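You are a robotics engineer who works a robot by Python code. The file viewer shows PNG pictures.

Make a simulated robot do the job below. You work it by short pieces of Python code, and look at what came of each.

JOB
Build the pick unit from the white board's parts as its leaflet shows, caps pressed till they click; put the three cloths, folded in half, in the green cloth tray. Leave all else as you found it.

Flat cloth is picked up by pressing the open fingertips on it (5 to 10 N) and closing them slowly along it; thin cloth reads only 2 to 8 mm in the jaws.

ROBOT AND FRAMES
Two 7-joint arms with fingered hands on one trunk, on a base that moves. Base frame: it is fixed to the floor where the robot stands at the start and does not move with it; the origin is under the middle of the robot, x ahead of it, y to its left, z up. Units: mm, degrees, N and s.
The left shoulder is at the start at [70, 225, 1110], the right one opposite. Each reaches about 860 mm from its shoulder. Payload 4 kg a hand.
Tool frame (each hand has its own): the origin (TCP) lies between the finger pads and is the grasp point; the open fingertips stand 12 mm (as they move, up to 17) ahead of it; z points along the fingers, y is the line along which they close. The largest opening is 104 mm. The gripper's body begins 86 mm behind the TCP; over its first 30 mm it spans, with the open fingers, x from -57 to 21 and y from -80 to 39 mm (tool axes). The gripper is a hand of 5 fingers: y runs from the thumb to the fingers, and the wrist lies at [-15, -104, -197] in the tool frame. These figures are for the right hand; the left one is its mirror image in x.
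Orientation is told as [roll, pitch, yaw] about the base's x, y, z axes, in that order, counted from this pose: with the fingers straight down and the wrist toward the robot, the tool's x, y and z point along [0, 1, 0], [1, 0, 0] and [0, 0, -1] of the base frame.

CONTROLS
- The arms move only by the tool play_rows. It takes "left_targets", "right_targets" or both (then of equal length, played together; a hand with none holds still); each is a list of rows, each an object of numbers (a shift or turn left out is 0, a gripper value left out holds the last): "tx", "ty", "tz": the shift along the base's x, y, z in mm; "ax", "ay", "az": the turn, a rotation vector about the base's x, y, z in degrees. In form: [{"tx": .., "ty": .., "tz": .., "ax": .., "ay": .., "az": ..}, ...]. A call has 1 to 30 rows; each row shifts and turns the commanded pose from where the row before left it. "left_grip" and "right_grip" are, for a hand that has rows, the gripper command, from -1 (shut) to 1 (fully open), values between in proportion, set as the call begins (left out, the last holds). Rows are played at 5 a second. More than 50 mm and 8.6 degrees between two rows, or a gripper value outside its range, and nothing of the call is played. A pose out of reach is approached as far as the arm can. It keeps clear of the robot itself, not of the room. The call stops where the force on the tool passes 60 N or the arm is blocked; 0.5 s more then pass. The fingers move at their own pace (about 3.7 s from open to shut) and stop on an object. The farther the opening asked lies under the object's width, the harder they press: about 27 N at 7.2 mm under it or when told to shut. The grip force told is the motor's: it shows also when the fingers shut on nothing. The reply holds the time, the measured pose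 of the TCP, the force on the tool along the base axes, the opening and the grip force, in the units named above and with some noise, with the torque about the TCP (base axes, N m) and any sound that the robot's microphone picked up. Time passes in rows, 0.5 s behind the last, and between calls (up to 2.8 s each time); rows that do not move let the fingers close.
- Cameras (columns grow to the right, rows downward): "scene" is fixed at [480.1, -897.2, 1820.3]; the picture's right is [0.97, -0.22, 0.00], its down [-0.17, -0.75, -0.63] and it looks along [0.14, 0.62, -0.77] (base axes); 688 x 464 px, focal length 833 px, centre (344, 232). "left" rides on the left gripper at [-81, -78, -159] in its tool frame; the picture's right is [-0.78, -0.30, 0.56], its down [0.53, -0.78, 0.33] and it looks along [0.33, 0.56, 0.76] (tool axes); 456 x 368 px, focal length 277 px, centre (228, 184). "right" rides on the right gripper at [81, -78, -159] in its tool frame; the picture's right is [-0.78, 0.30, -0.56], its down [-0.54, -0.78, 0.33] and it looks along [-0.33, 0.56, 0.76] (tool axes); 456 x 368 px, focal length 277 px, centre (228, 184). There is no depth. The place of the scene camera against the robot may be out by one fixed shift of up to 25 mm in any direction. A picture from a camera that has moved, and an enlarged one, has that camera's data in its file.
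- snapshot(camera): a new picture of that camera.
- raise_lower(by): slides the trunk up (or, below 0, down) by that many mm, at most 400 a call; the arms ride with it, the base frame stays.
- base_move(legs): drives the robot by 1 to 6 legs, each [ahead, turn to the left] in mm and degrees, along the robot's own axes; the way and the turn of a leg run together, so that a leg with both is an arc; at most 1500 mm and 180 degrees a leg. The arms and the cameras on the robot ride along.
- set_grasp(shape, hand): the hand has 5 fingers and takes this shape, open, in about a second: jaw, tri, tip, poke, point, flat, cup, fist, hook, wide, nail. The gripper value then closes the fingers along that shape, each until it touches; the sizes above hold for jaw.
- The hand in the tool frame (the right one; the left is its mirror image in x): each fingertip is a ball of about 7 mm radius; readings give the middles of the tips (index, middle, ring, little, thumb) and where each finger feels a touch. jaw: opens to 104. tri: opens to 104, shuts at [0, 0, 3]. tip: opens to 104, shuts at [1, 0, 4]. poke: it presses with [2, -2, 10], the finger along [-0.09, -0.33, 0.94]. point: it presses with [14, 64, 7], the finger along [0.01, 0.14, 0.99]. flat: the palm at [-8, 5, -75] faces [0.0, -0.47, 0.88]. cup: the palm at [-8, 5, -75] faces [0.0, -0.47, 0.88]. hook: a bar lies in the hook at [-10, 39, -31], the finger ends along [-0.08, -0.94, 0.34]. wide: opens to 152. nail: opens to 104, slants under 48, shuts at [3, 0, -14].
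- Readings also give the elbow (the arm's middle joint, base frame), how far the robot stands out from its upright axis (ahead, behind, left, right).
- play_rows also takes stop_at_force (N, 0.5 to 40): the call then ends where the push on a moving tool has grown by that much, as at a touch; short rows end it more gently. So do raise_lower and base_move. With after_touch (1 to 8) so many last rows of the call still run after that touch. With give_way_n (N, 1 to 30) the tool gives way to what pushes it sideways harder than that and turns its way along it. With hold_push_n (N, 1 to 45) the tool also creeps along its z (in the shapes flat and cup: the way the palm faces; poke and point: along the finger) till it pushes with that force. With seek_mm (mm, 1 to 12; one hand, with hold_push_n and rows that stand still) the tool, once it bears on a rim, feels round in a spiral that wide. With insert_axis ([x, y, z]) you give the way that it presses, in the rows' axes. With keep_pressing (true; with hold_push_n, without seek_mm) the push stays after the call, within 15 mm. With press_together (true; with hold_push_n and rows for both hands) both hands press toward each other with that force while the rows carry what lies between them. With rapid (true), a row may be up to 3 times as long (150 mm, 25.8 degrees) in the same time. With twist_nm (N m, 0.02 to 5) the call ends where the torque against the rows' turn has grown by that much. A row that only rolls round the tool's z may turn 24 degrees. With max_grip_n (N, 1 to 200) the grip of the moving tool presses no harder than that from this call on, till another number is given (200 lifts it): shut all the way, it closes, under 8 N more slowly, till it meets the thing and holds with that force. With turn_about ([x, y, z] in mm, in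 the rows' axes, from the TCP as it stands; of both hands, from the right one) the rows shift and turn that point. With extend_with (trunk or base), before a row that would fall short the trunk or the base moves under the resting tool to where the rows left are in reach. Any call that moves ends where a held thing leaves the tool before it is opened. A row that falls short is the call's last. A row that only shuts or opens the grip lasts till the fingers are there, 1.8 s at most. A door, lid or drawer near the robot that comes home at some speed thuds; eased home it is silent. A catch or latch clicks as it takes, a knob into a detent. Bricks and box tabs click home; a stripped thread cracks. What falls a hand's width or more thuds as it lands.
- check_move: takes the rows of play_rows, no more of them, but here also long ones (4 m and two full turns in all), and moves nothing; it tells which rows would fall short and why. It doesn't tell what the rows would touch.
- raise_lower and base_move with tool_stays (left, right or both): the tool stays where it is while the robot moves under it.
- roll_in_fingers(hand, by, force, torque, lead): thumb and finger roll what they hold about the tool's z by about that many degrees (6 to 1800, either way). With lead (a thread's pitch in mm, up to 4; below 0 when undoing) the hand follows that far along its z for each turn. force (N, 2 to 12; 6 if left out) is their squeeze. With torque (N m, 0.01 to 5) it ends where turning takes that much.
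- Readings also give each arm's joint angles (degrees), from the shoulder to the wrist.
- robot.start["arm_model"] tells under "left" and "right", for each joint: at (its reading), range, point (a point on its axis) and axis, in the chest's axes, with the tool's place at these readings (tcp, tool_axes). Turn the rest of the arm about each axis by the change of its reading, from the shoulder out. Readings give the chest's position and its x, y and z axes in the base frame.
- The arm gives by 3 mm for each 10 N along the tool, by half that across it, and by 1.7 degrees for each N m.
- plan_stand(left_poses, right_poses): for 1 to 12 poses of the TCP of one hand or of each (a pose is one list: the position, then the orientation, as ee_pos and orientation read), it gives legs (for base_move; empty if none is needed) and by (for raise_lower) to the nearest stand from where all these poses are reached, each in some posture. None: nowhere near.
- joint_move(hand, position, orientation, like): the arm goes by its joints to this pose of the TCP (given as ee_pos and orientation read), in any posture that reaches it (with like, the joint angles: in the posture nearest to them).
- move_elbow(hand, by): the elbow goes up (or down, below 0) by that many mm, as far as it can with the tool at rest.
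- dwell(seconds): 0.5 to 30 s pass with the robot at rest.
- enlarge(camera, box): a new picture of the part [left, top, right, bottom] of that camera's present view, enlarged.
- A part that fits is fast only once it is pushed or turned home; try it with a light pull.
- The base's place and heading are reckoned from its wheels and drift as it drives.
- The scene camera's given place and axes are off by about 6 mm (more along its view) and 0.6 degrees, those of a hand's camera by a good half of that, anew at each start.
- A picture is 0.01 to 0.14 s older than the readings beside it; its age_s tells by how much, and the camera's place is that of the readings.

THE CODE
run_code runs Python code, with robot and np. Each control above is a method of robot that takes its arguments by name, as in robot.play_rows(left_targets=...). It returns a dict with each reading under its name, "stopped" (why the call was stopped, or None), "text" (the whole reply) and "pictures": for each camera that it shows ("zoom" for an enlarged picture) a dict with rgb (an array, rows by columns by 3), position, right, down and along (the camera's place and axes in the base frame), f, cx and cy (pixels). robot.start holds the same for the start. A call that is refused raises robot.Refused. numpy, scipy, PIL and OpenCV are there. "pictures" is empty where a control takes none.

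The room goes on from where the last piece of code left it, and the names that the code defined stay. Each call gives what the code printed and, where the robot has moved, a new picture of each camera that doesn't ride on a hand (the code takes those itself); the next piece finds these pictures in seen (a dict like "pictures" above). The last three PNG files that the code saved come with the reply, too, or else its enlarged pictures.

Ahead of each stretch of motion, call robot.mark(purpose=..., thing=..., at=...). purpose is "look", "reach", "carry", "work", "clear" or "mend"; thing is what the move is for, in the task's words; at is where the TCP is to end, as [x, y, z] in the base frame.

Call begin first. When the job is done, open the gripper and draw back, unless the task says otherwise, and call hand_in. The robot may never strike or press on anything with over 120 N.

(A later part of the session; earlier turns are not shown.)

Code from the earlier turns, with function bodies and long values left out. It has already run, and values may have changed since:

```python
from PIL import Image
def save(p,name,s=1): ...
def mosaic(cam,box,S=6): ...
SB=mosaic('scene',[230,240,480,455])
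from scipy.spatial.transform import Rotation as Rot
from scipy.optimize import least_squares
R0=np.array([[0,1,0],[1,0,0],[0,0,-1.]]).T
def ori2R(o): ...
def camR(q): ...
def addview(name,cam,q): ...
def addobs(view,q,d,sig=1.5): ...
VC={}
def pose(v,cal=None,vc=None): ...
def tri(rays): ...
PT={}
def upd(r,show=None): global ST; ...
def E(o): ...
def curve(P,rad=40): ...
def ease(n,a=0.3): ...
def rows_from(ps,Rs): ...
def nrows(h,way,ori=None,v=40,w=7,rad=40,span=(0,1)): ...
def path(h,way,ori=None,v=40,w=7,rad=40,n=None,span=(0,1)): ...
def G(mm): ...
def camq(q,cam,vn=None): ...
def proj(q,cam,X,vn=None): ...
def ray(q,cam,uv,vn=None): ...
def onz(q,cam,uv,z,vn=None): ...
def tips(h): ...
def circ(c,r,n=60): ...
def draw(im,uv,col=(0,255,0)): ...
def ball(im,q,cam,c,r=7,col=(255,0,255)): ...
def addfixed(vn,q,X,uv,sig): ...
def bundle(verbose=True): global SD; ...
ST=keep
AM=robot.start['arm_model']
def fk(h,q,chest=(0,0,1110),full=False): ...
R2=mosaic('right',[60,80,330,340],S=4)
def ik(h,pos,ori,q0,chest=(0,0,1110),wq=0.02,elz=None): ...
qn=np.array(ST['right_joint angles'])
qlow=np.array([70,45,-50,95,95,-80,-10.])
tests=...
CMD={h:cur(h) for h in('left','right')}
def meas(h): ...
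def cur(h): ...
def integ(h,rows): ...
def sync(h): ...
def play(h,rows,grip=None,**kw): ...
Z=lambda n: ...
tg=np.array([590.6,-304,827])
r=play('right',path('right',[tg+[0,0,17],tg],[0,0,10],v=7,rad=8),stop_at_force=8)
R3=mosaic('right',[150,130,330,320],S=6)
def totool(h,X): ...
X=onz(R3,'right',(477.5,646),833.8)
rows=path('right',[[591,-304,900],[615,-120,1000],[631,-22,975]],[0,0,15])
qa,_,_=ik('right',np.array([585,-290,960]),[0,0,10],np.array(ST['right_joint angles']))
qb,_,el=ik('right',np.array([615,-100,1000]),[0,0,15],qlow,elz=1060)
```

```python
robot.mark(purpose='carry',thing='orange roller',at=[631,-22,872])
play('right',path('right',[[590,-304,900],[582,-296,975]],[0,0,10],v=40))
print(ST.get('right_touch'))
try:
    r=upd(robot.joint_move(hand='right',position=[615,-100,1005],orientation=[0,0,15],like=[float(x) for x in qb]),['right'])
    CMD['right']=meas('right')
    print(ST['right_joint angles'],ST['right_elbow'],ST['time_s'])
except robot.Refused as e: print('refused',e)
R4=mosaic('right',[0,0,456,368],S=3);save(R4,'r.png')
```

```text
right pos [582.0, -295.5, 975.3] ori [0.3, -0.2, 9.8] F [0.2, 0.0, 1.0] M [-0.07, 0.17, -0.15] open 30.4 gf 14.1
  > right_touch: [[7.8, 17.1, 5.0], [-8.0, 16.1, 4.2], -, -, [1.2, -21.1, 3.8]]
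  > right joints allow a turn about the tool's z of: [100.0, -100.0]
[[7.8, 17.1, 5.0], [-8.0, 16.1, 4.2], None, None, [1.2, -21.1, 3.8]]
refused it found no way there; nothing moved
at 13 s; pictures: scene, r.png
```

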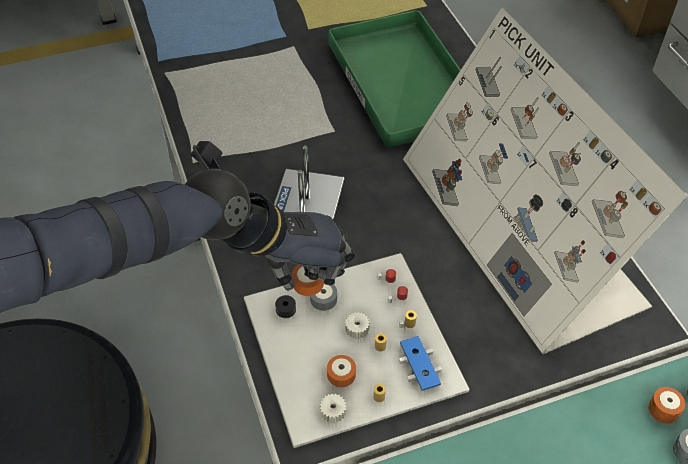

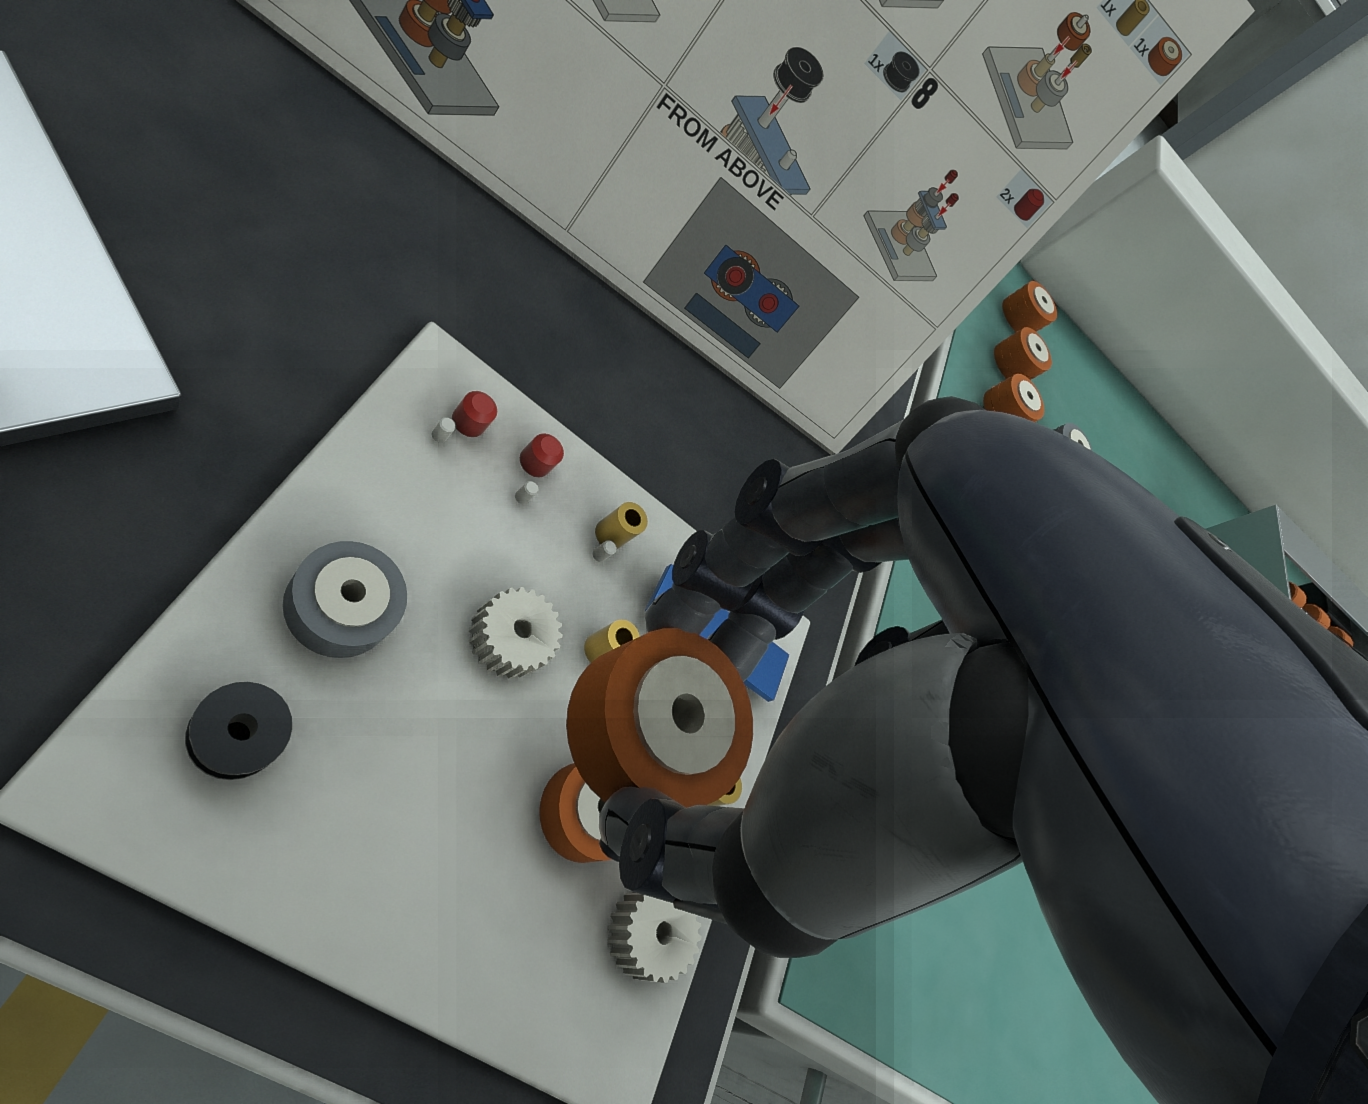

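```python
qa=np.array(ST['right_joint angles']);pa=np.array(ST['right_ee_pos']);print(qa)
res=[]
for tgt in ([615,-100,1005],[600,-120,1030],[560,-140,1020],[540,-180,1030],[580,-200,1040],[520,-240,1020],[500,-300,1020]):
  for yaw in (15,):
    for elz in (1000,1060,1110,1160,1200):
        q,e,el=ik('right',np.array(tgt,float),[0,0,yaw],qlow,elz=elz)
        if e>0.5: continue
        P=np.array([fk('right',qa+(q-qa)*t)[0] for t in np.linspace(0,1,21)])
        d=np.array(tgt)-pa;t=np.clip((P-pa)@d/(d@d),0,1);dev=np.linalg.norm(P-pa-t[:,None]*d,axis=1).max()
        print(tgt,elz,q.round(0),round(dev),round(min(pa[2],tgt[2])-P[:,2].min()))
```

```text
[-37.  132.6  26.9 103.4  97.9 -33.8  35.8]
[615, -100, 1005] 1000 [  67.   19.  -38.   94.   41. -101.   29.] 238 103
[615, -100, 1005] 1060 [ 78.  29. -57.  94.  55. -90.  39.] 227 89
[615, -100, 1005] 1110 [ 89.  33. -72.  94.  64. -81.  44.] 223 81
[615, -100, 1005] 1160 [100.  35. -88.  94.  72. -71.  48.] 219 78
[615, -100, 1005] 1200 [ 109.   34. -100.   94.   78.  -64.   50.] 216 76
[600, -120, 1030] 1000 [  67.   19.  -32.   97.   41. -107.   26.] 232 82
[600, -120, 1030] 1060 [ 78.  31. -51.  97.  57. -95.  37.] 220 67
[600, -120, 1030] 1110 [ 88.  36. -67.  97.  66. -85.  42.] 217 59
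[600, -120, 1030] 1160 [100.  38. -83.  97.  73. -76.  46.] 214 55
[600, -120, 1030] 1200 [110.  39. -96.  97.  79. -68.  48.] 212 53
[560, -140, 1020] 1000 [  65.   28.  -35.  108.   49. -106.   33.] 209 68
[560, -140, 1020] 1060 [ 77.  38. -53. 108.  60. -94.  42.] 202 55
[560, -140, 1020] 1110 [ 88.  43. -68. 108.  68. -85.  46.] 201 47
[560, -140, 1020] 1160 [101.  45. -85. 108.  74. -75.  50.] 200 43
[560, -140, 1020] 1200 [112.  45. -98. 108.  78. -68.  52.] 199 41
[540, -180, 1030] 1000 [  63.   34.  -30.  112.   54. -108.   32.] 200 44
[540, -180, 1030] 1060 [ 75.  45. -48. 112.  64. -95.  40.] 195 32
[540, -180, 1030] 1110 [ 88.  50. -65. 112.  71. -85.  44.] 196 26
[540, -180, 1030] 1160 [103.  53. -84. 112.  77. -76.  46.] 199 24
[540, -180, 1030] 1200 [ 115.   53. -100.  112.   81.  -68.   48.] 200 24
[580, -200, 1040] 1000 [  64.   30.  -26.  102.   49. -108.   22.] 222 41
[580, -200, 1040] 1060 [ 75.  42. -46. 102.  63. -95.  31.] 214 31
[580, -200, 1040] 1110 [ 88.  48. -64. 102.  71. -84.  36.] 213 26
[580, -200, 1040] 1160 [102.  51. -83. 102.  78. -74.  38.] 216 26
[580, -200, 1040] 1200 [114.  51. -99. 102.  84. -66.  40.] 216 29
[520, -240, 1020] 1000 [  58.   45.  -26.  116.   61. -104.   29.] 191 21
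[520, -240, 1020] 1060 [ 71.  57. -45. 116.  70. -91.  35.] 191 13
[520, -240, 1020] 1110 [ 87.  62. -66. 116.  75. -81.  38.] 198 10
[520, -240, 1020] 1160 [107.  64. -91. 116.  80. -71.  40.] 206 13
[520, -240, 1020] 1200 [ 124.   63. -111.  116.   84.  -63.   41.] 211 18
[500, -300, 1020] 1000 [  51.   54.  -17.  117.   67. -101.   22.] 158 0
[500, -300, 1020] 1060 [ 63.  66. -37. 117.  75. -88.  27.] 159 0
[500, -300, 1020] 1110 [ 85.  73. -64. 117.  81. -77.  29.] 174 0
[500, -300, 1020] 1160 [ 117.   74. -101.  117.   86.  -68.   30.] 195 2
[500, -300, 1020] 1200 [ 140.   71. -128.  117.   90.  -60.   31.] 203 14
at 13 s; pictures: none, as the robot has not moved
```

```python
for pos,like in (([540,-180,1030],[75,45,-48,112,64,-95,40]),([520,-240,1020],[71,57,-45,116,70,-91,35]),([500,-300,1020],[63,66,-37,117,75,-88,27])):
    try:
        r=upd(robot.joint_move(hand='right',position=pos,orientation=[0,0,15],like=like),['right'])
        CMD['right']=meas('right');print(ST['right_joint angles'],ST['right_elbow'],ST['time_s']);break
    except robot.Refused as e: print('refused',e)
R5=mosaic('right',[0,0,456,368],S=3);save(R5,'r.png')
```

```text
refused it found no way there; nothing moved
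refused it found no way there; nothing moved
right pos [500.0, -299.7, 1019.4] ori [-0.1, 0.0, 14.8] F [-0.1, -0.7, 0.4] M [0.03, 0.09, 0.13] open 30.0 gf 14.5
  > right_touch: [[8.6, 17.7, 3.6], [-7.9, 15.5, 3.6], -, -, [1.1, -20.7, 2.8]]
[62.3, 65.7, -35.2, 117.2, 74.5, -88.5, 27.2] [207.0, -521.0, 1057.0] 17.1
at 17 s; pictures: scene, r.png
```

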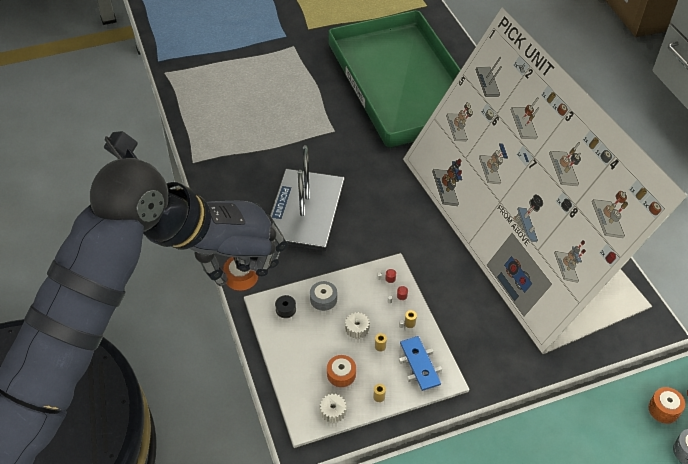

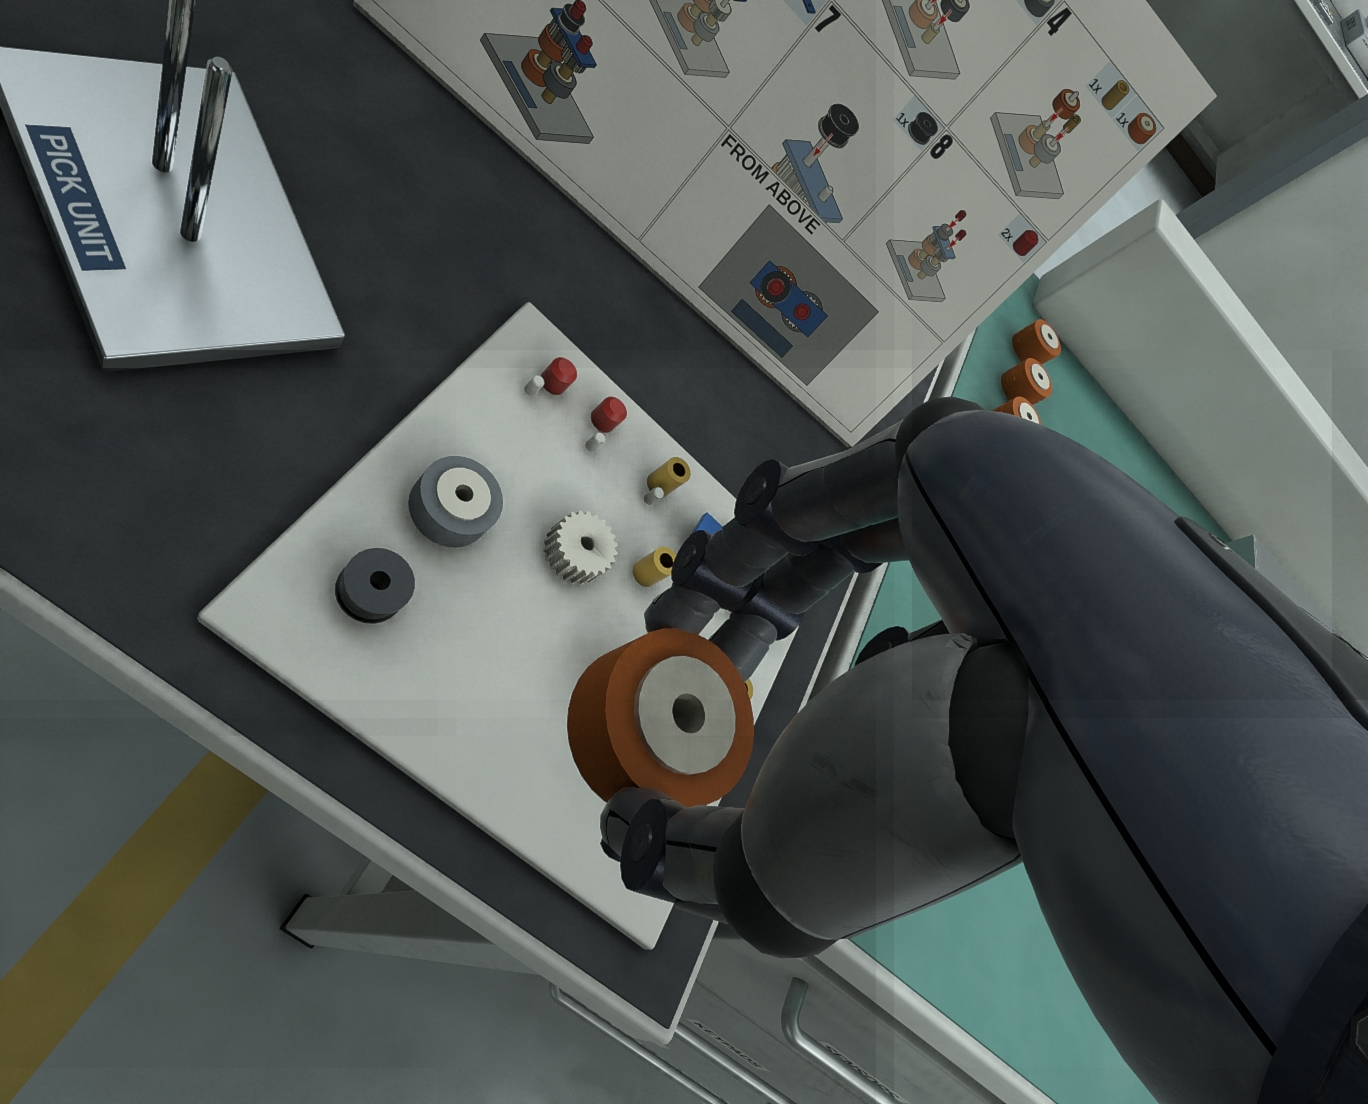

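```python
addview('R4','right',R4);addview('R5','right',R5)
addobs('R4',R4,dict(grey=(353,591),pul=(242.5,726.5),g1=(523,628),s1=(632,517.5),g2=(664,932),Bfl=(432,322),P3=(179,393),c1=(480,403),c2=(547,446),p1=(446,425),p2=(531,488)),sig=1.2)
addobs('R5',R5,dict(grey=(464,493),pul=(380,580),g1=(587.5,543),s1=(679,469.5),Bfl=(529,303),Bnl=(198,616),P3=(343,336),P4=(104,358),TS=(219,64),c1=(564,367),c2=(613,406)),sig=1.2)
s=bundle()
for k in('o1','TL','TS','w0','P3'): print(k,PT[k],SD[k])
print(VC)
off=np.array([1.57,-2.51,0])
tg=PT['TL']+[0,0,15+14]-ori2R([0,0,15])@off
rows=path('right',[[590,-110,1010],tg+[0,0,30],tg],[0,0,15],v=42)
print(tg,robot.check_move(right_targets=rows)['text'])
play('right',rows)
print(ST['right_joint angles'])
R6=mosaic('right',[110,130,290,320],S=6);save(R6,'r.png')
L6=mosaic('left',[215,10,330,130],S=6);save(L6,'l.png',1.5)
S6=mosaic('scene',[250,100,370,260]);save(S6,'s.png')
```

```text
cost 35.17177191347406 n 339 max 2.532613753672868
scene [-1.03 15.24 -4.43  0.44  0.52  0.36]
left [ 0.68  0.81  3.52  0.03  0.21 -0.28]
right [-1.43 -1.8  -0.29  0.03  0.06 -0.19]
o1 [ 547.3  -299.21  833.58] [1.02 0.85 1.65]
TL [630.76 -21.98 931.72] [0.85 0.8  1.63]
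TS [616.03 -54.93 915.91] [0.85 0.78 1.61]
w0 [460.33 111.36 804.06] [0.97 1.09 1.87]
P3 [ 637.35 -126.45  816.7 ] [0.93 0.77 1.67]
{'R0': array([-0.14, -0.14,  0.05, -0.02,  0.03,  0.04]), 'L0': array([-0.02,  0.07, -0.13,  0.03,  0.02, -0.03]), 'R1': array([ 0.01,  0.24, -0.03,  0.03, -0.01, -0.  ]), 'L1': array([-0.02, -0.05,  0.04, -0.05,  0.04,  0.04]), 'R4': array([ 0.04, -0.13,  0.04, -0.03, -0.  , -0.02]), 'R5': array([ 0.14,  0.02,  0.05,  0.01, -0.03, -0.02])}
[633.59 -22.85 960.72] every row is in reach
right fingertips at the last pose, as now bent (base frame): [[651.0, -9.0, 957.0], [656.0, -26.0, 957.0], [635.0, -49.0, 1026.0], [637.0, -61.0, 1032.0], [608.0, -30.0, 958.0]]
right pos [633.4, -23.3, 960.8] ori [0.2, 0.1, 15.3] F [-0.6, 1.5, 0.5] M [-0.16, 0.05, 0.03] open 30.0 gf 14.3
  > right_touch: [[7.3, 16.7, 4.8], [-7.6, 15.5, 3.6], -, -, [1.1, -21.0, 3.4]]
  > right joints allow a turn about the tool's z of: [110.0, -100.0]
[74.4, 16.9, -58.3, 86.0, 46.3, -87.2, 40.5]
at 20 s; pictures: scene, r.png, l.png, s.png
```

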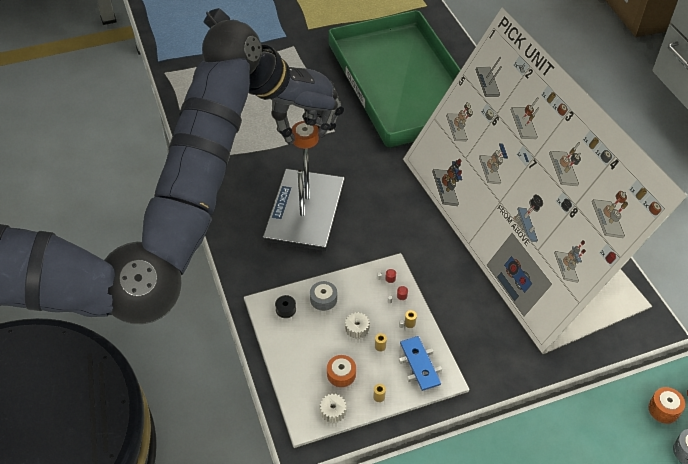

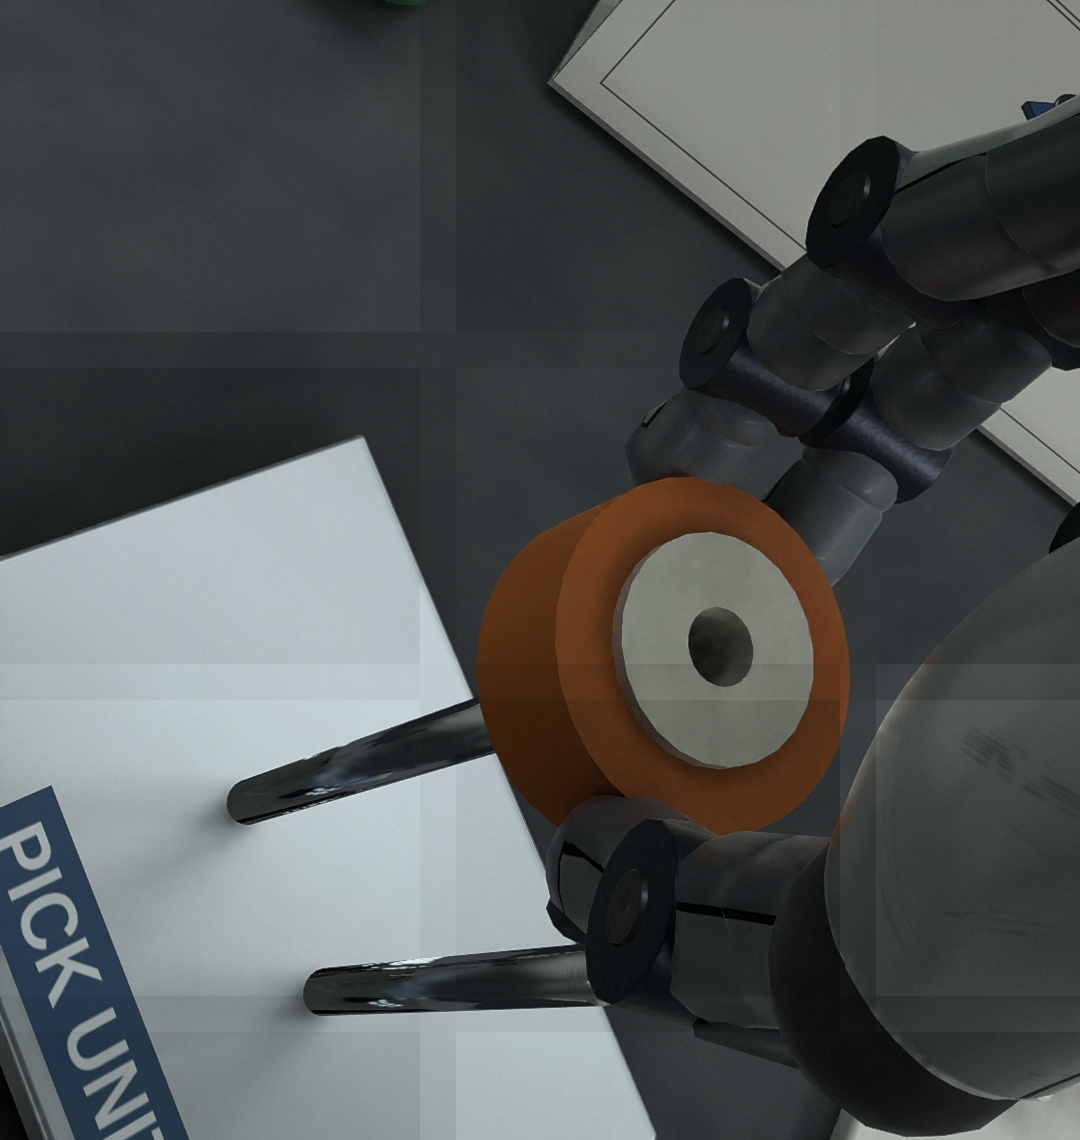

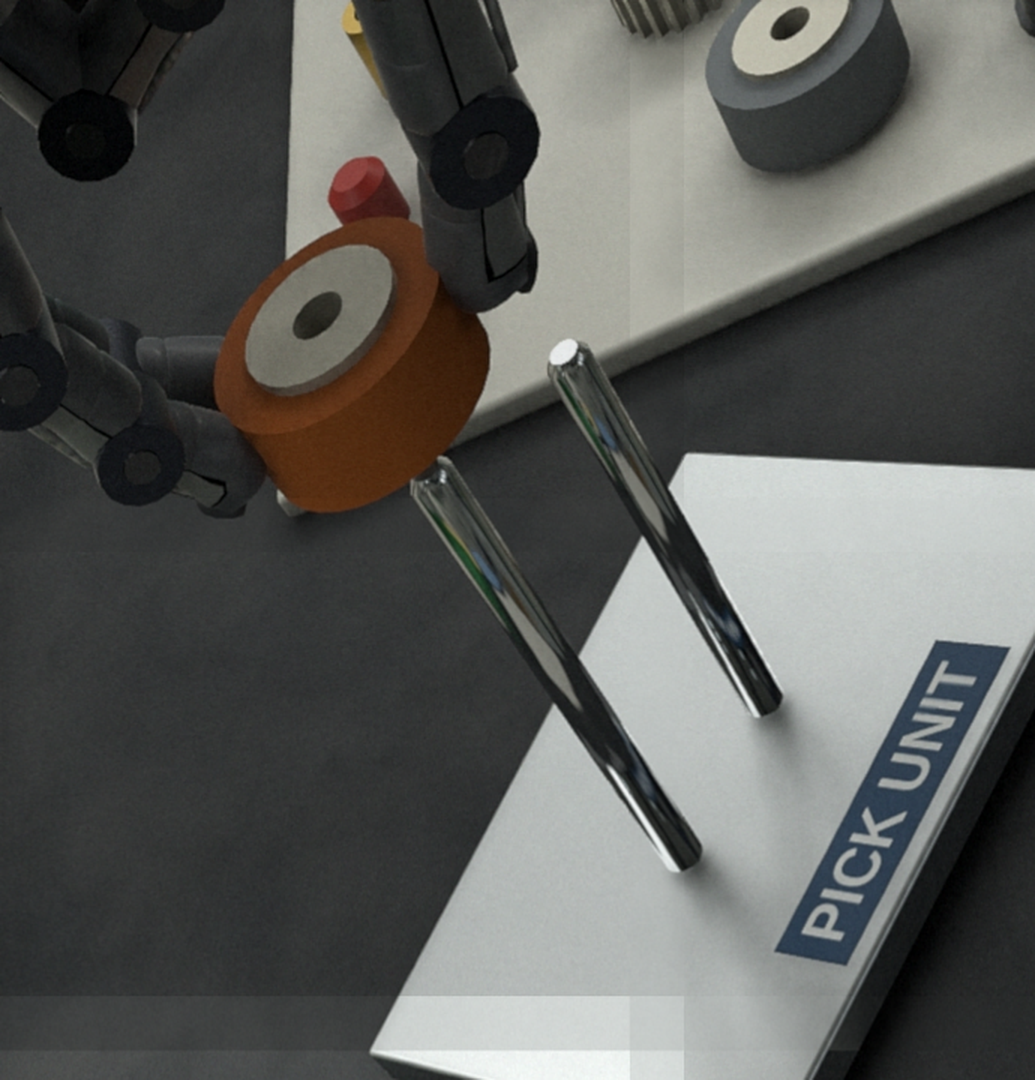

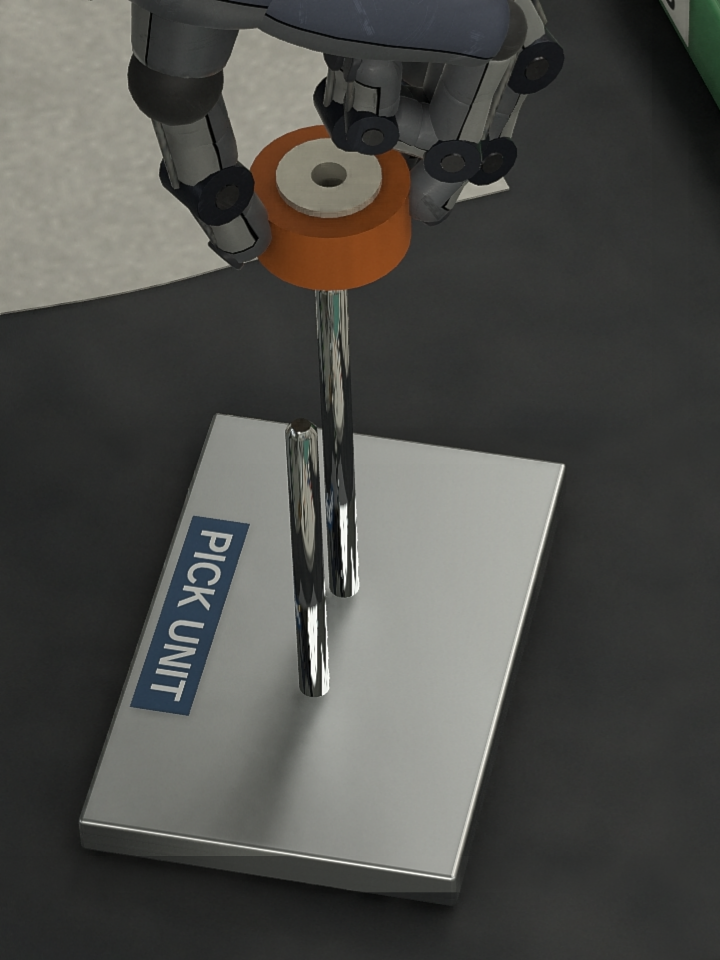

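```python
def sc(uv,s): return ((uv[0]+.5)/s-.5,(uv[1]+.5)/s-.5)
def locate(items):
    rays=[]
    for q,cam,uv,refs in items:
        d=np.zeros(2)
        if refs: d=np.mean([proj(q,cam,PT[k])[0]-np.array(v) for k,v in refs.items()],axis=0)
        rays.append(ray(q,cam,np.array(uv)+d));print(cam,'shift px',d)
    X=tri(rays)
    print('resid',[round(float(np.linalg.norm(np.cross(X-p,d/np.linalg.norm(d)))),2) for p,d in rays]);return X
H=locate([(S6,'scene',(329,174.5),dict(TS=(302,425))),(L6,'left',sc((317,315.5),1.5),dict(TS=sc((564,353),1.5))),(R6,'right',(721,646.5),dict(P2=(362,436)))])
print(H,PT['TL'],H-PT['TL'],totool('right',H))
H2=locate([(S6,'scene',(329,174.5),dict(TS=(302,425))),(L6,'left',sc((317,315.5),1.5),dict(TS=sc((564,353),1.5)))]);print(H2-PT['TL'])
im=R6['rgb'].copy()
for k in('TL','TS'):
    for z in (816.7,860,900,PT[k][2]-2): draw(im,proj(R6,'right',circ([*PT[k][:2],z],4)))
Hh=onz(R6,'right',(721,646.5),H[2])
for rr_,dz in [(4.4,0),(13,0),(20,-2),(20,-20)]: draw(im,proj(R6,'right',circ(Hh+[0,0,dz],rr_)))
Image.fromarray(im[400:1100,150:950]).resize((1600,1400),Image.LANCZOS).save('ov.png')
```

```text
scene shift px [-0.51  0.02]
left shift px [ 1.74 -1.23]
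right shift px [ 0.47 -2.33]
resid [0.17, 0.41, 0.37]
[631.52 -22.52 967.73] [630.76 -21.98 931.72] [ 0.75 -0.54 36.02] [ 1.27 -1.62 -6.93]
scene shift px [-0.51  0.02]
left shift px [ 1.74 -1.23]
resid [0.2, 0.2]
[ 0.83 -0.22 35.97]
at 20 s; pictures: ov.png
```

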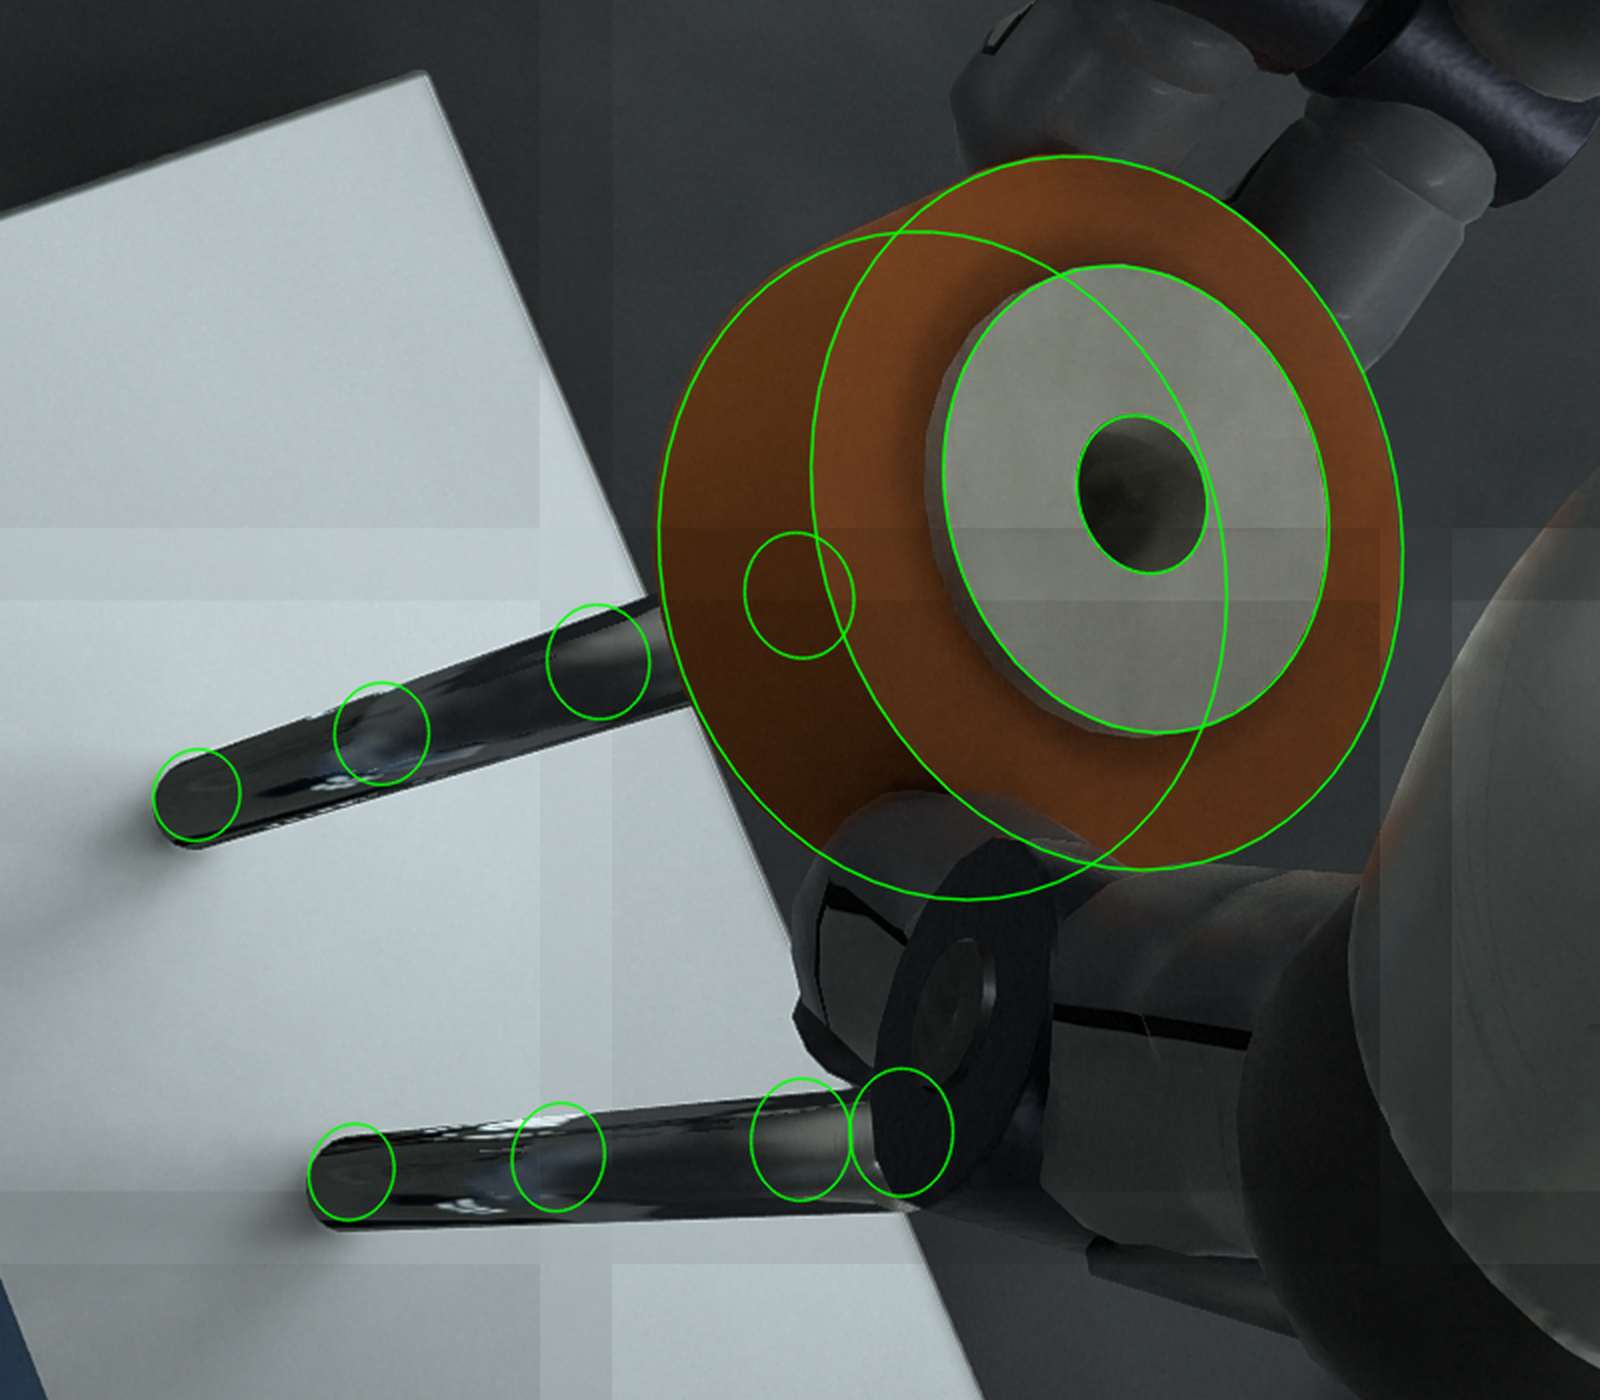

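```python
def descend(h,dxy,z,step=5,first=2,F=7):
    p,q=cur(h);n=int(np.ceil((p[2]-z)/step));rows=[]
    for i in range(n):
        rows.append(dict(tx=float(dxy[0]/first) if i<first else 0.,ty=float(dxy[1]/first) if i<first else 0.,tz=float((z-p[2])/n)))
    return play(h,rows,stop_at_force=F)
robot.mark(purpose='carry',thing='orange roller',at=[632.6,-23,866])
r=descend('right',(-0.8,0.35),866)
L7=mosaic('left',[215,10,330,130],S=6);save(L7,'l.png',1.5)
S7=mosaic('scene',[250,100,370,260]);save(S7,'s.png')
```

```text
right pos [633.1, -22.9, 866.5] ori [0.2, 0.1, 15.3] F [-0.1, -0.5, 1.4] M [-0.12, 0.13, 0.04] open 31.2 gf 14.0
  > right_touch: [[7.6, 17.4, 3.9], [-6.7, 17.0, 3.8], -, -, [1.5, -21.3, 2.1]]
  > right joints allow a turn about the tool's z of: [110.0, -100.0]
at 24 s; pictures: scene, l.png, s.png
```

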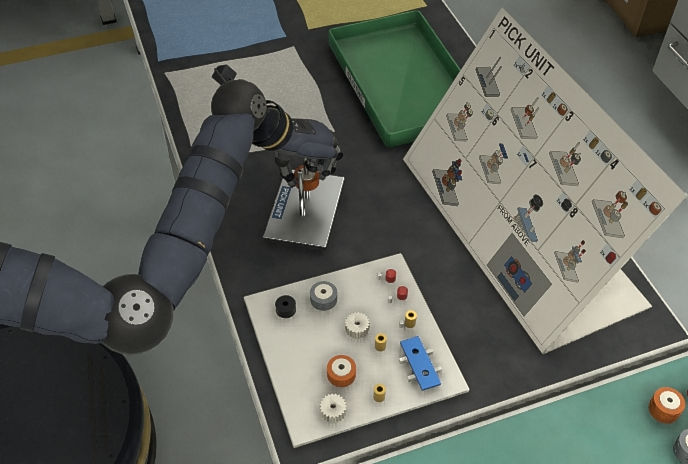

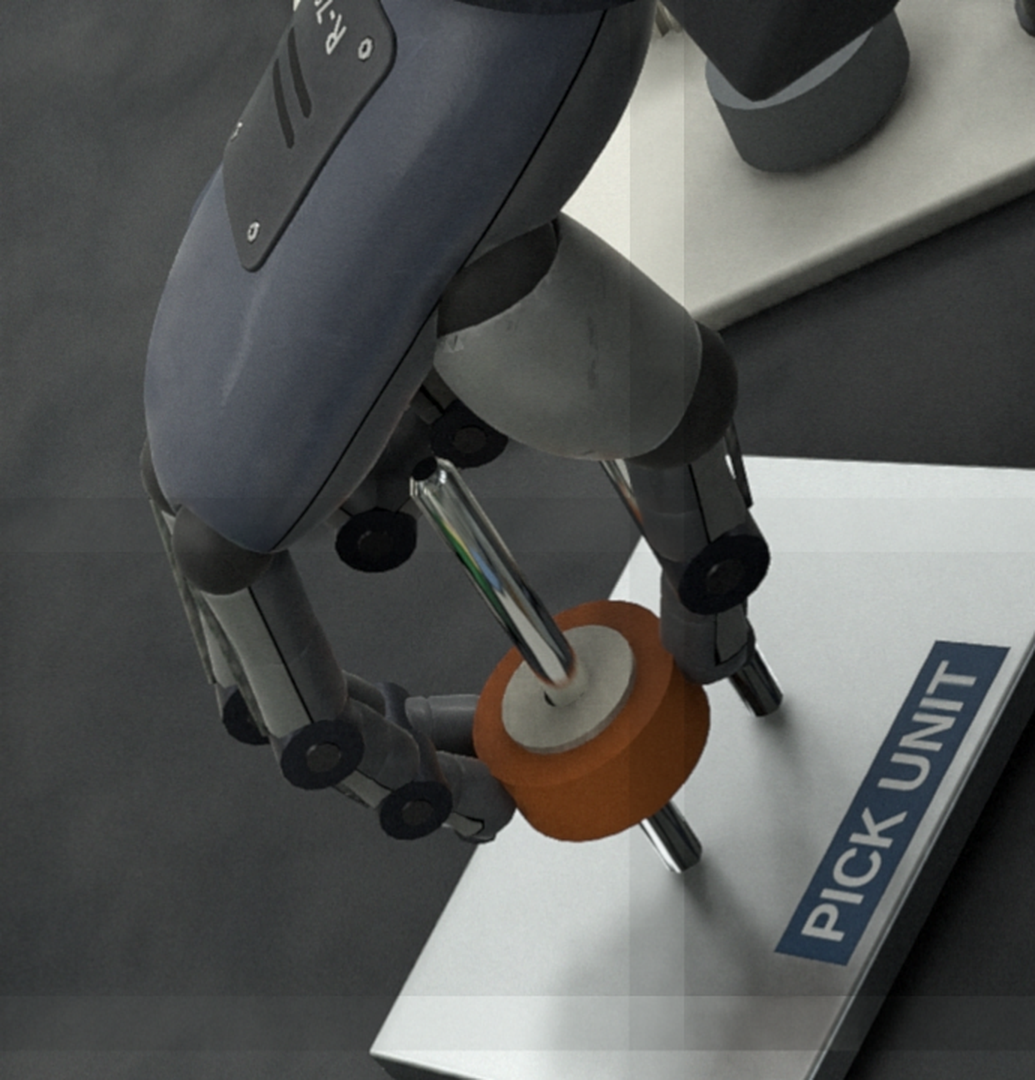

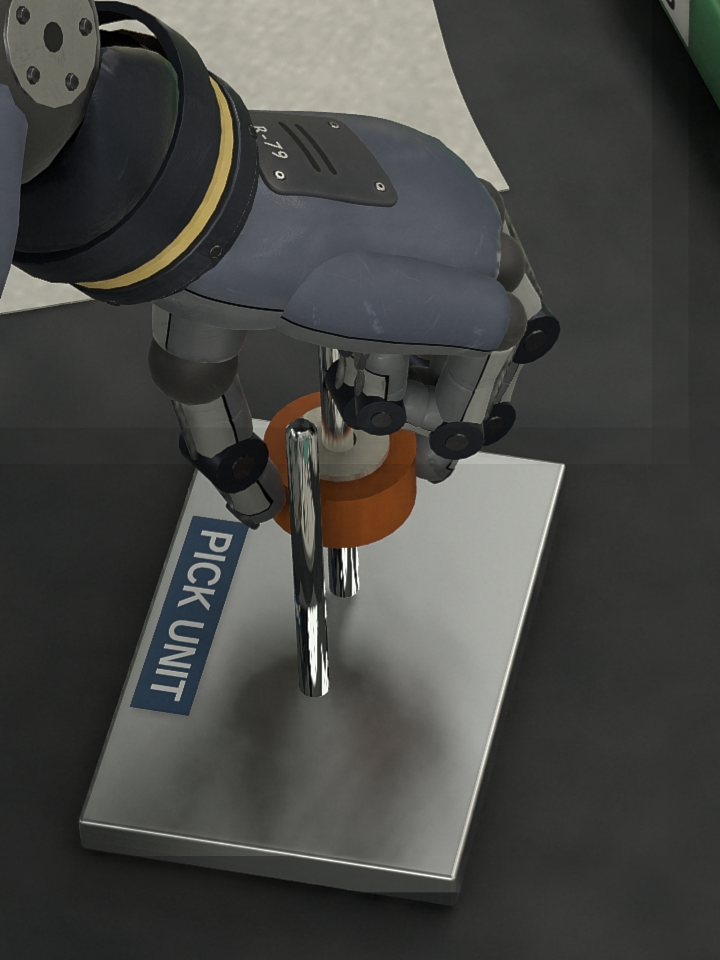

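```python
from scipy.ndimage import map_coordinates,gaussian_filter
from scipy.optimize import minimize
def edgefit(q,cam,c,circles,search=2.5,vn=None):
    # shift (x,y) of horizontal circles [(r,dz)] that best lies on image edges
    im=gaussian_filter(np.sqrt(q['rgb'].astype(np.float32)),(1.2,1.2,0))
    def score(d):
        s=0
        for r_,dz in circles:
            cc=np.array(c)+[d[0],d[1],dz]
            a=proj(q,cam,circ(cc,r_-.3,48)[:-1],vn);b=proj(q,cam,circ(cc,r_+.3,48)[:-1],vn)
            g=np.array([map_coordinates(im[...,k],a[:,::-1].T,order=1,mode='nearest')-map_coordinates(im[...,k],b[:,::-1].T,order=1,mode='nearest') for k in range(3)])
            s+=np.sqrt(np.linalg.norm(g,axis=0)).mean()
        return -s
    g=np.arange(-search,search+.01,.35);best=min(((score((x,y)),x,y) for x in g for y in g))
    o=minimize(score,best[1:],method='Nelder-Mead',options=dict(xatol=.02,fatol=1e-4,initial_simplex=np.array(best[1:])+np.array([[0,0],[.2,0],[0,.2]])))
    return np.array(c)+[o.x[0],o.x[1],0],-o.fun
MODEL=dict(roller=([(4.4,0),(13,0)],[(20,-2),(20,-20)],22),spacer=([(4.4,0),(8,0)],[(8,-22)],22),gear=([(4.4,0)],[(17.7,0),(17.7,-16)],16),pulley=([(4.4,0),(15,0)],[(15,-16)],16),cap=([(5,0),(8,-3)],[(8,-16)],16))
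def around(cam,X,half=(38,30),S=6):
    b=robot.snapshot(camera=cam)['pictures'][cam];u,v=proj(b,cam,X)[0]
    W,Hh=(688,464) if cam=='scene' else (456,368)
    x0=int(np.clip(u-half[0],0,W-2*half[0]));y0=int(np.clip(v-half[1],0,Hh-2*half[1]))
    return mosaic(cam,[x0,y0,x0+2*half[0],y0+2*half[1]],S)
def over(q,cam,c,kind,extra_=()):
    im=q['rgb'].copy()
    for r_,dz in MODEL[kind][0]+MODEL[kind][1]: draw(im,proj(q,cam,circ(np.array(c)+[0,0,dz],r_)))
    for cc,r_ in extra_: draw(im,proj(q,cam,circ(cc,r_)),(255,0,255))
    return im
def sheet(ims,name='ov.png',s=1.0):
    h=max(i.shape[0] for i in ims)
    im=Image.fromarray(np.hstack([np.pad(i,((0,h-i.shape[0]),(0,4),(0,0))) for i in ims]))
    im.resize((int(im.width*s),int(im.height*s)),Image.LANCZOS).save(name)
def look_part(name,kind,half=(70,62)):
    q=around('right',PT[name],half);X,sc_=edgefit(q,'right',PT[name],MODEL[kind][0])
    print(name,'seen at',X,'expected',PT[name],'score',round(sc_,2),'tool',totool('right',X))
    sheet([over(q,'right',X,kind)]);return X
print('bar end',onz(SB,'scene',(1066,828),818),onz(SB,'scene',(1017,718),818))
robot.mark(purpose='clear',thing='orange roller',at=[632.6,-23,955])
play('right',Z(2),G(44))
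L7=around('left',[631,-22,860],(45,50));save(L7,'l.png',1.5)
```

```text
bar end [ 695.45 -377.    818.  ] [ 692.52 -346.8   818.  ]
right pos [632.5, -22.6, 866.1] ori [0.2, 0.1, 15.3] F [1.2, -0.4, 1.7] M [-0.12, 0.33, 0.04] open 44.5 gf 0.1
  > left_mean force: [1.57, -0.67, 1.75]
  > right_mean force: [0.69, -0.37, 1.39]
  > right joints allow a turn about the tool's z of: [110.0, -100.0]
at 26 s; pictures: scene, l.png
```

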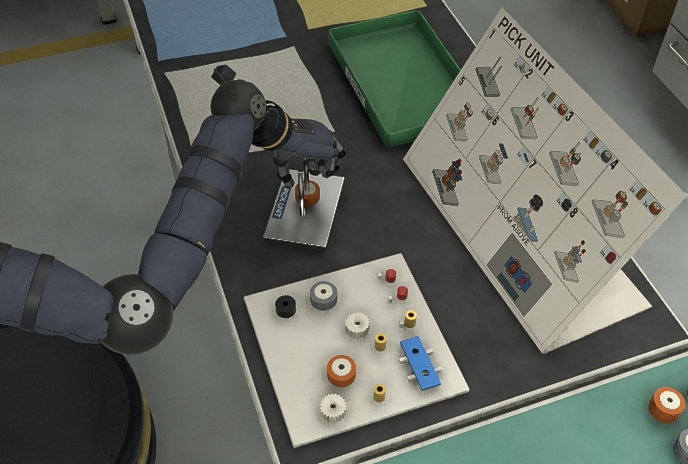

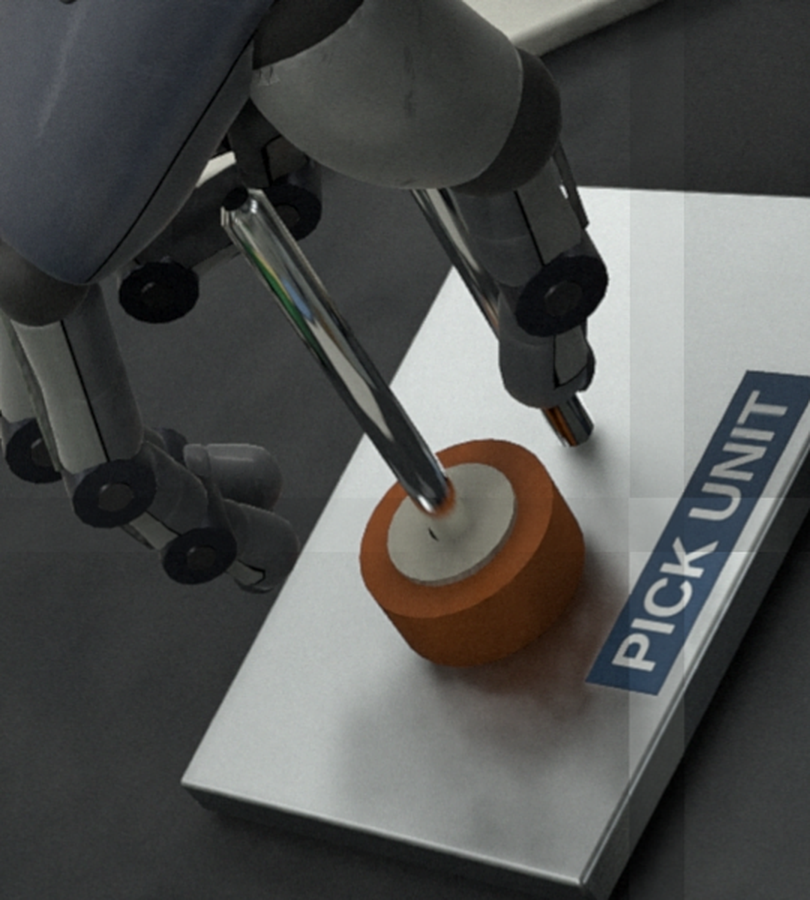

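```python
def leave_to(tg,yaw,opening,up=985,hov=30,thing=''):
    p,_=cur('right');tg=np.array(tg,float)
    way=[[p[0],p[1],up],tg+[0,0,hov+55],tg+[0,0,hov]]
    pts,L=curve([p]+way,35);a=min(0.45,max(0.,(up-35-p[2]))/L[-1]+0.03)
    rows=path('right',way,[0,0,yaw],v=46,rad=35,span=(a,0.95))
    c=robot.check_move(right_targets=rows)['text']
    assert c.startswith('every row'),c
    robot.mark(purpose='reach',thing=thing,at=tg.tolist())
    return play('right',rows,G(opening))
BZ=PT['s3'][2]-22;print('board',BZ)
tg=np.array([*PT['s3'][:2],BZ+15])-ori2R([0,0,-5])@[.5,.5,0]
leave_to(tg,-5,28,thing='spacer')
print(ST['right_joint angles'],ST['right_fingertips'])
X=look_part('s3','spacer')
```

```text
board 811.7460744046449
right pos [651.0, -393.9, 856.3] ori [-0.1, -0.2, -5.1] F [0.2, 2.0, 0.6] M [-0.3, 0.22, -0.05] open 29.3 gf 0.0
  > right joints allow a turn about the tool's z of: [120.0, -80.0]
[56.3, 53.8, -48.2, 82.2, 53.0, -66.3, 26.3] [[7.8, 21.9, 5.0], [-7.7, 21.5, 4.0], [-24.2, -7.1, -56.0], [-36.6, -8.3, -61.6], [-0.2, -22.0, 1.8]]
s3 seen at [ 651.65 -392.55  833.75] expected [ 651.31 -392.74  833.75] score 4.92 tool [ 1.44  0.45 22.55]
at 30 s; pictures: scene, ov.png
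```

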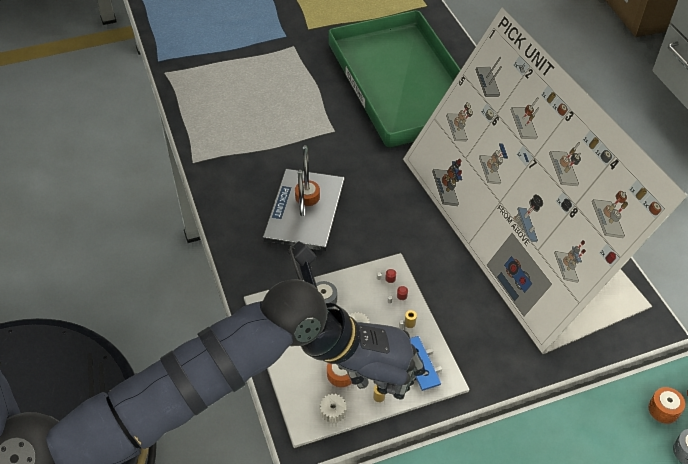

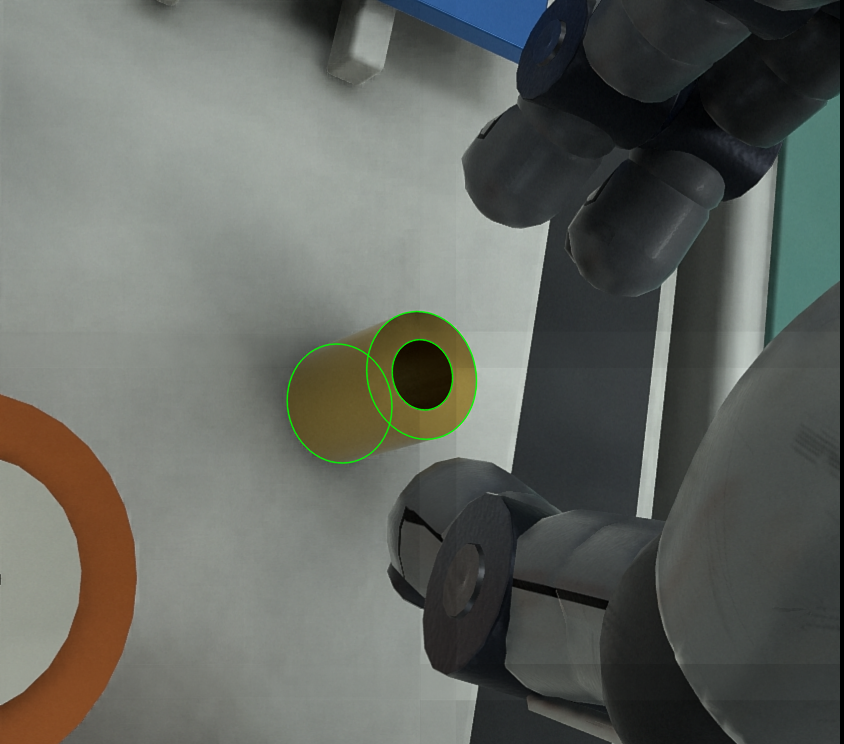

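```python
def grab(X,z,yaw,off=(.6,0),force=12,thing='',n=4):
    tg=np.array([X[0],X[1],z])-ori2R([0,0,yaw])@[off[0],off[1],0]
    robot.mark(purpose='reach',thing=thing,at=tg.tolist())
    p,_=cur('right')
    r=play('right',path('right',[tg+[0,0,(p[2]-z)*0.65],tg],[0,0,yaw],v=8,rad=6),stop_at_force=8)
    if r['stopped']: return False
    play('right',Z(n),-1,max_grip_n=force);print(ST['right_fingertips']);return True
def fitpose(items,c,circles,w0=None):
    # 5-dof fit of a round part (top centre, axis) to image edges of several views
    ims=[gaussian_filter(np.sqrt(q['rgb'].astype(np.float32)),(1.2,1.2,0)) for q,_ in items]
    def pts(x,r_,dz):
        return Rot.from_rotvec([x[3],x[4],0],degrees=True).apply(circ([0,0,dz],r_,64)[:-1])+np.array(c)+x[:3]
    return pts
grab(X,BZ+15,-5,force=10,thing='spacer')
q=around('right',X,(45,45));Xh,s_=edgefit(q,'right',X,MODEL['spacer'][0],search=3.5);OFF=totool('right',Xh);print(Xh,s_,OFF)
sheet([over(q,'right',Xh,'spacer')],s=2)
```

```text
right pos [651.3, -393.1, 826.4] ori [-0.1, -0.1, -5.1] F [0.2, 2.1, 2.4] M [-0.3, 0.17, -0.01] open 29.3 gf 0.1
  > right joints allow a turn about the tool's z of: [120.0, -80.0]
right pos [651.7, -392.9, 826.9] ori [-0.1, -0.2, -5.1] F [0.4, 1.6, 2.5] M [-0.23, 0.21, -0.02] open 8.4 gf 9.2
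  > left_mean force: [0.13, -1.37, 1.21]
  > right_mean force: [0.2, 1.9, 2.52]
  > right_touch: [[6.1, 4.9, 4.2], [-5.4, 4.2, 3.9], -, -, [0.9, -7.4, 2.6]]
  > right joints allow a turn about the tool's z of: [120.0, -80.0]
[[9.0, 9.0, 3.7], [-8.2, 8.0, 3.9], [-24.8, -7.3, -63.3], [-36.6, -7.1, -66.9], [0.6, -13.3, 2.9]]
[ 650.27 -391.77  833.75] 4.625941753387451 [ 0.98 -1.5  -6.85]
at 33 s; pictures: scene, ov.png
```

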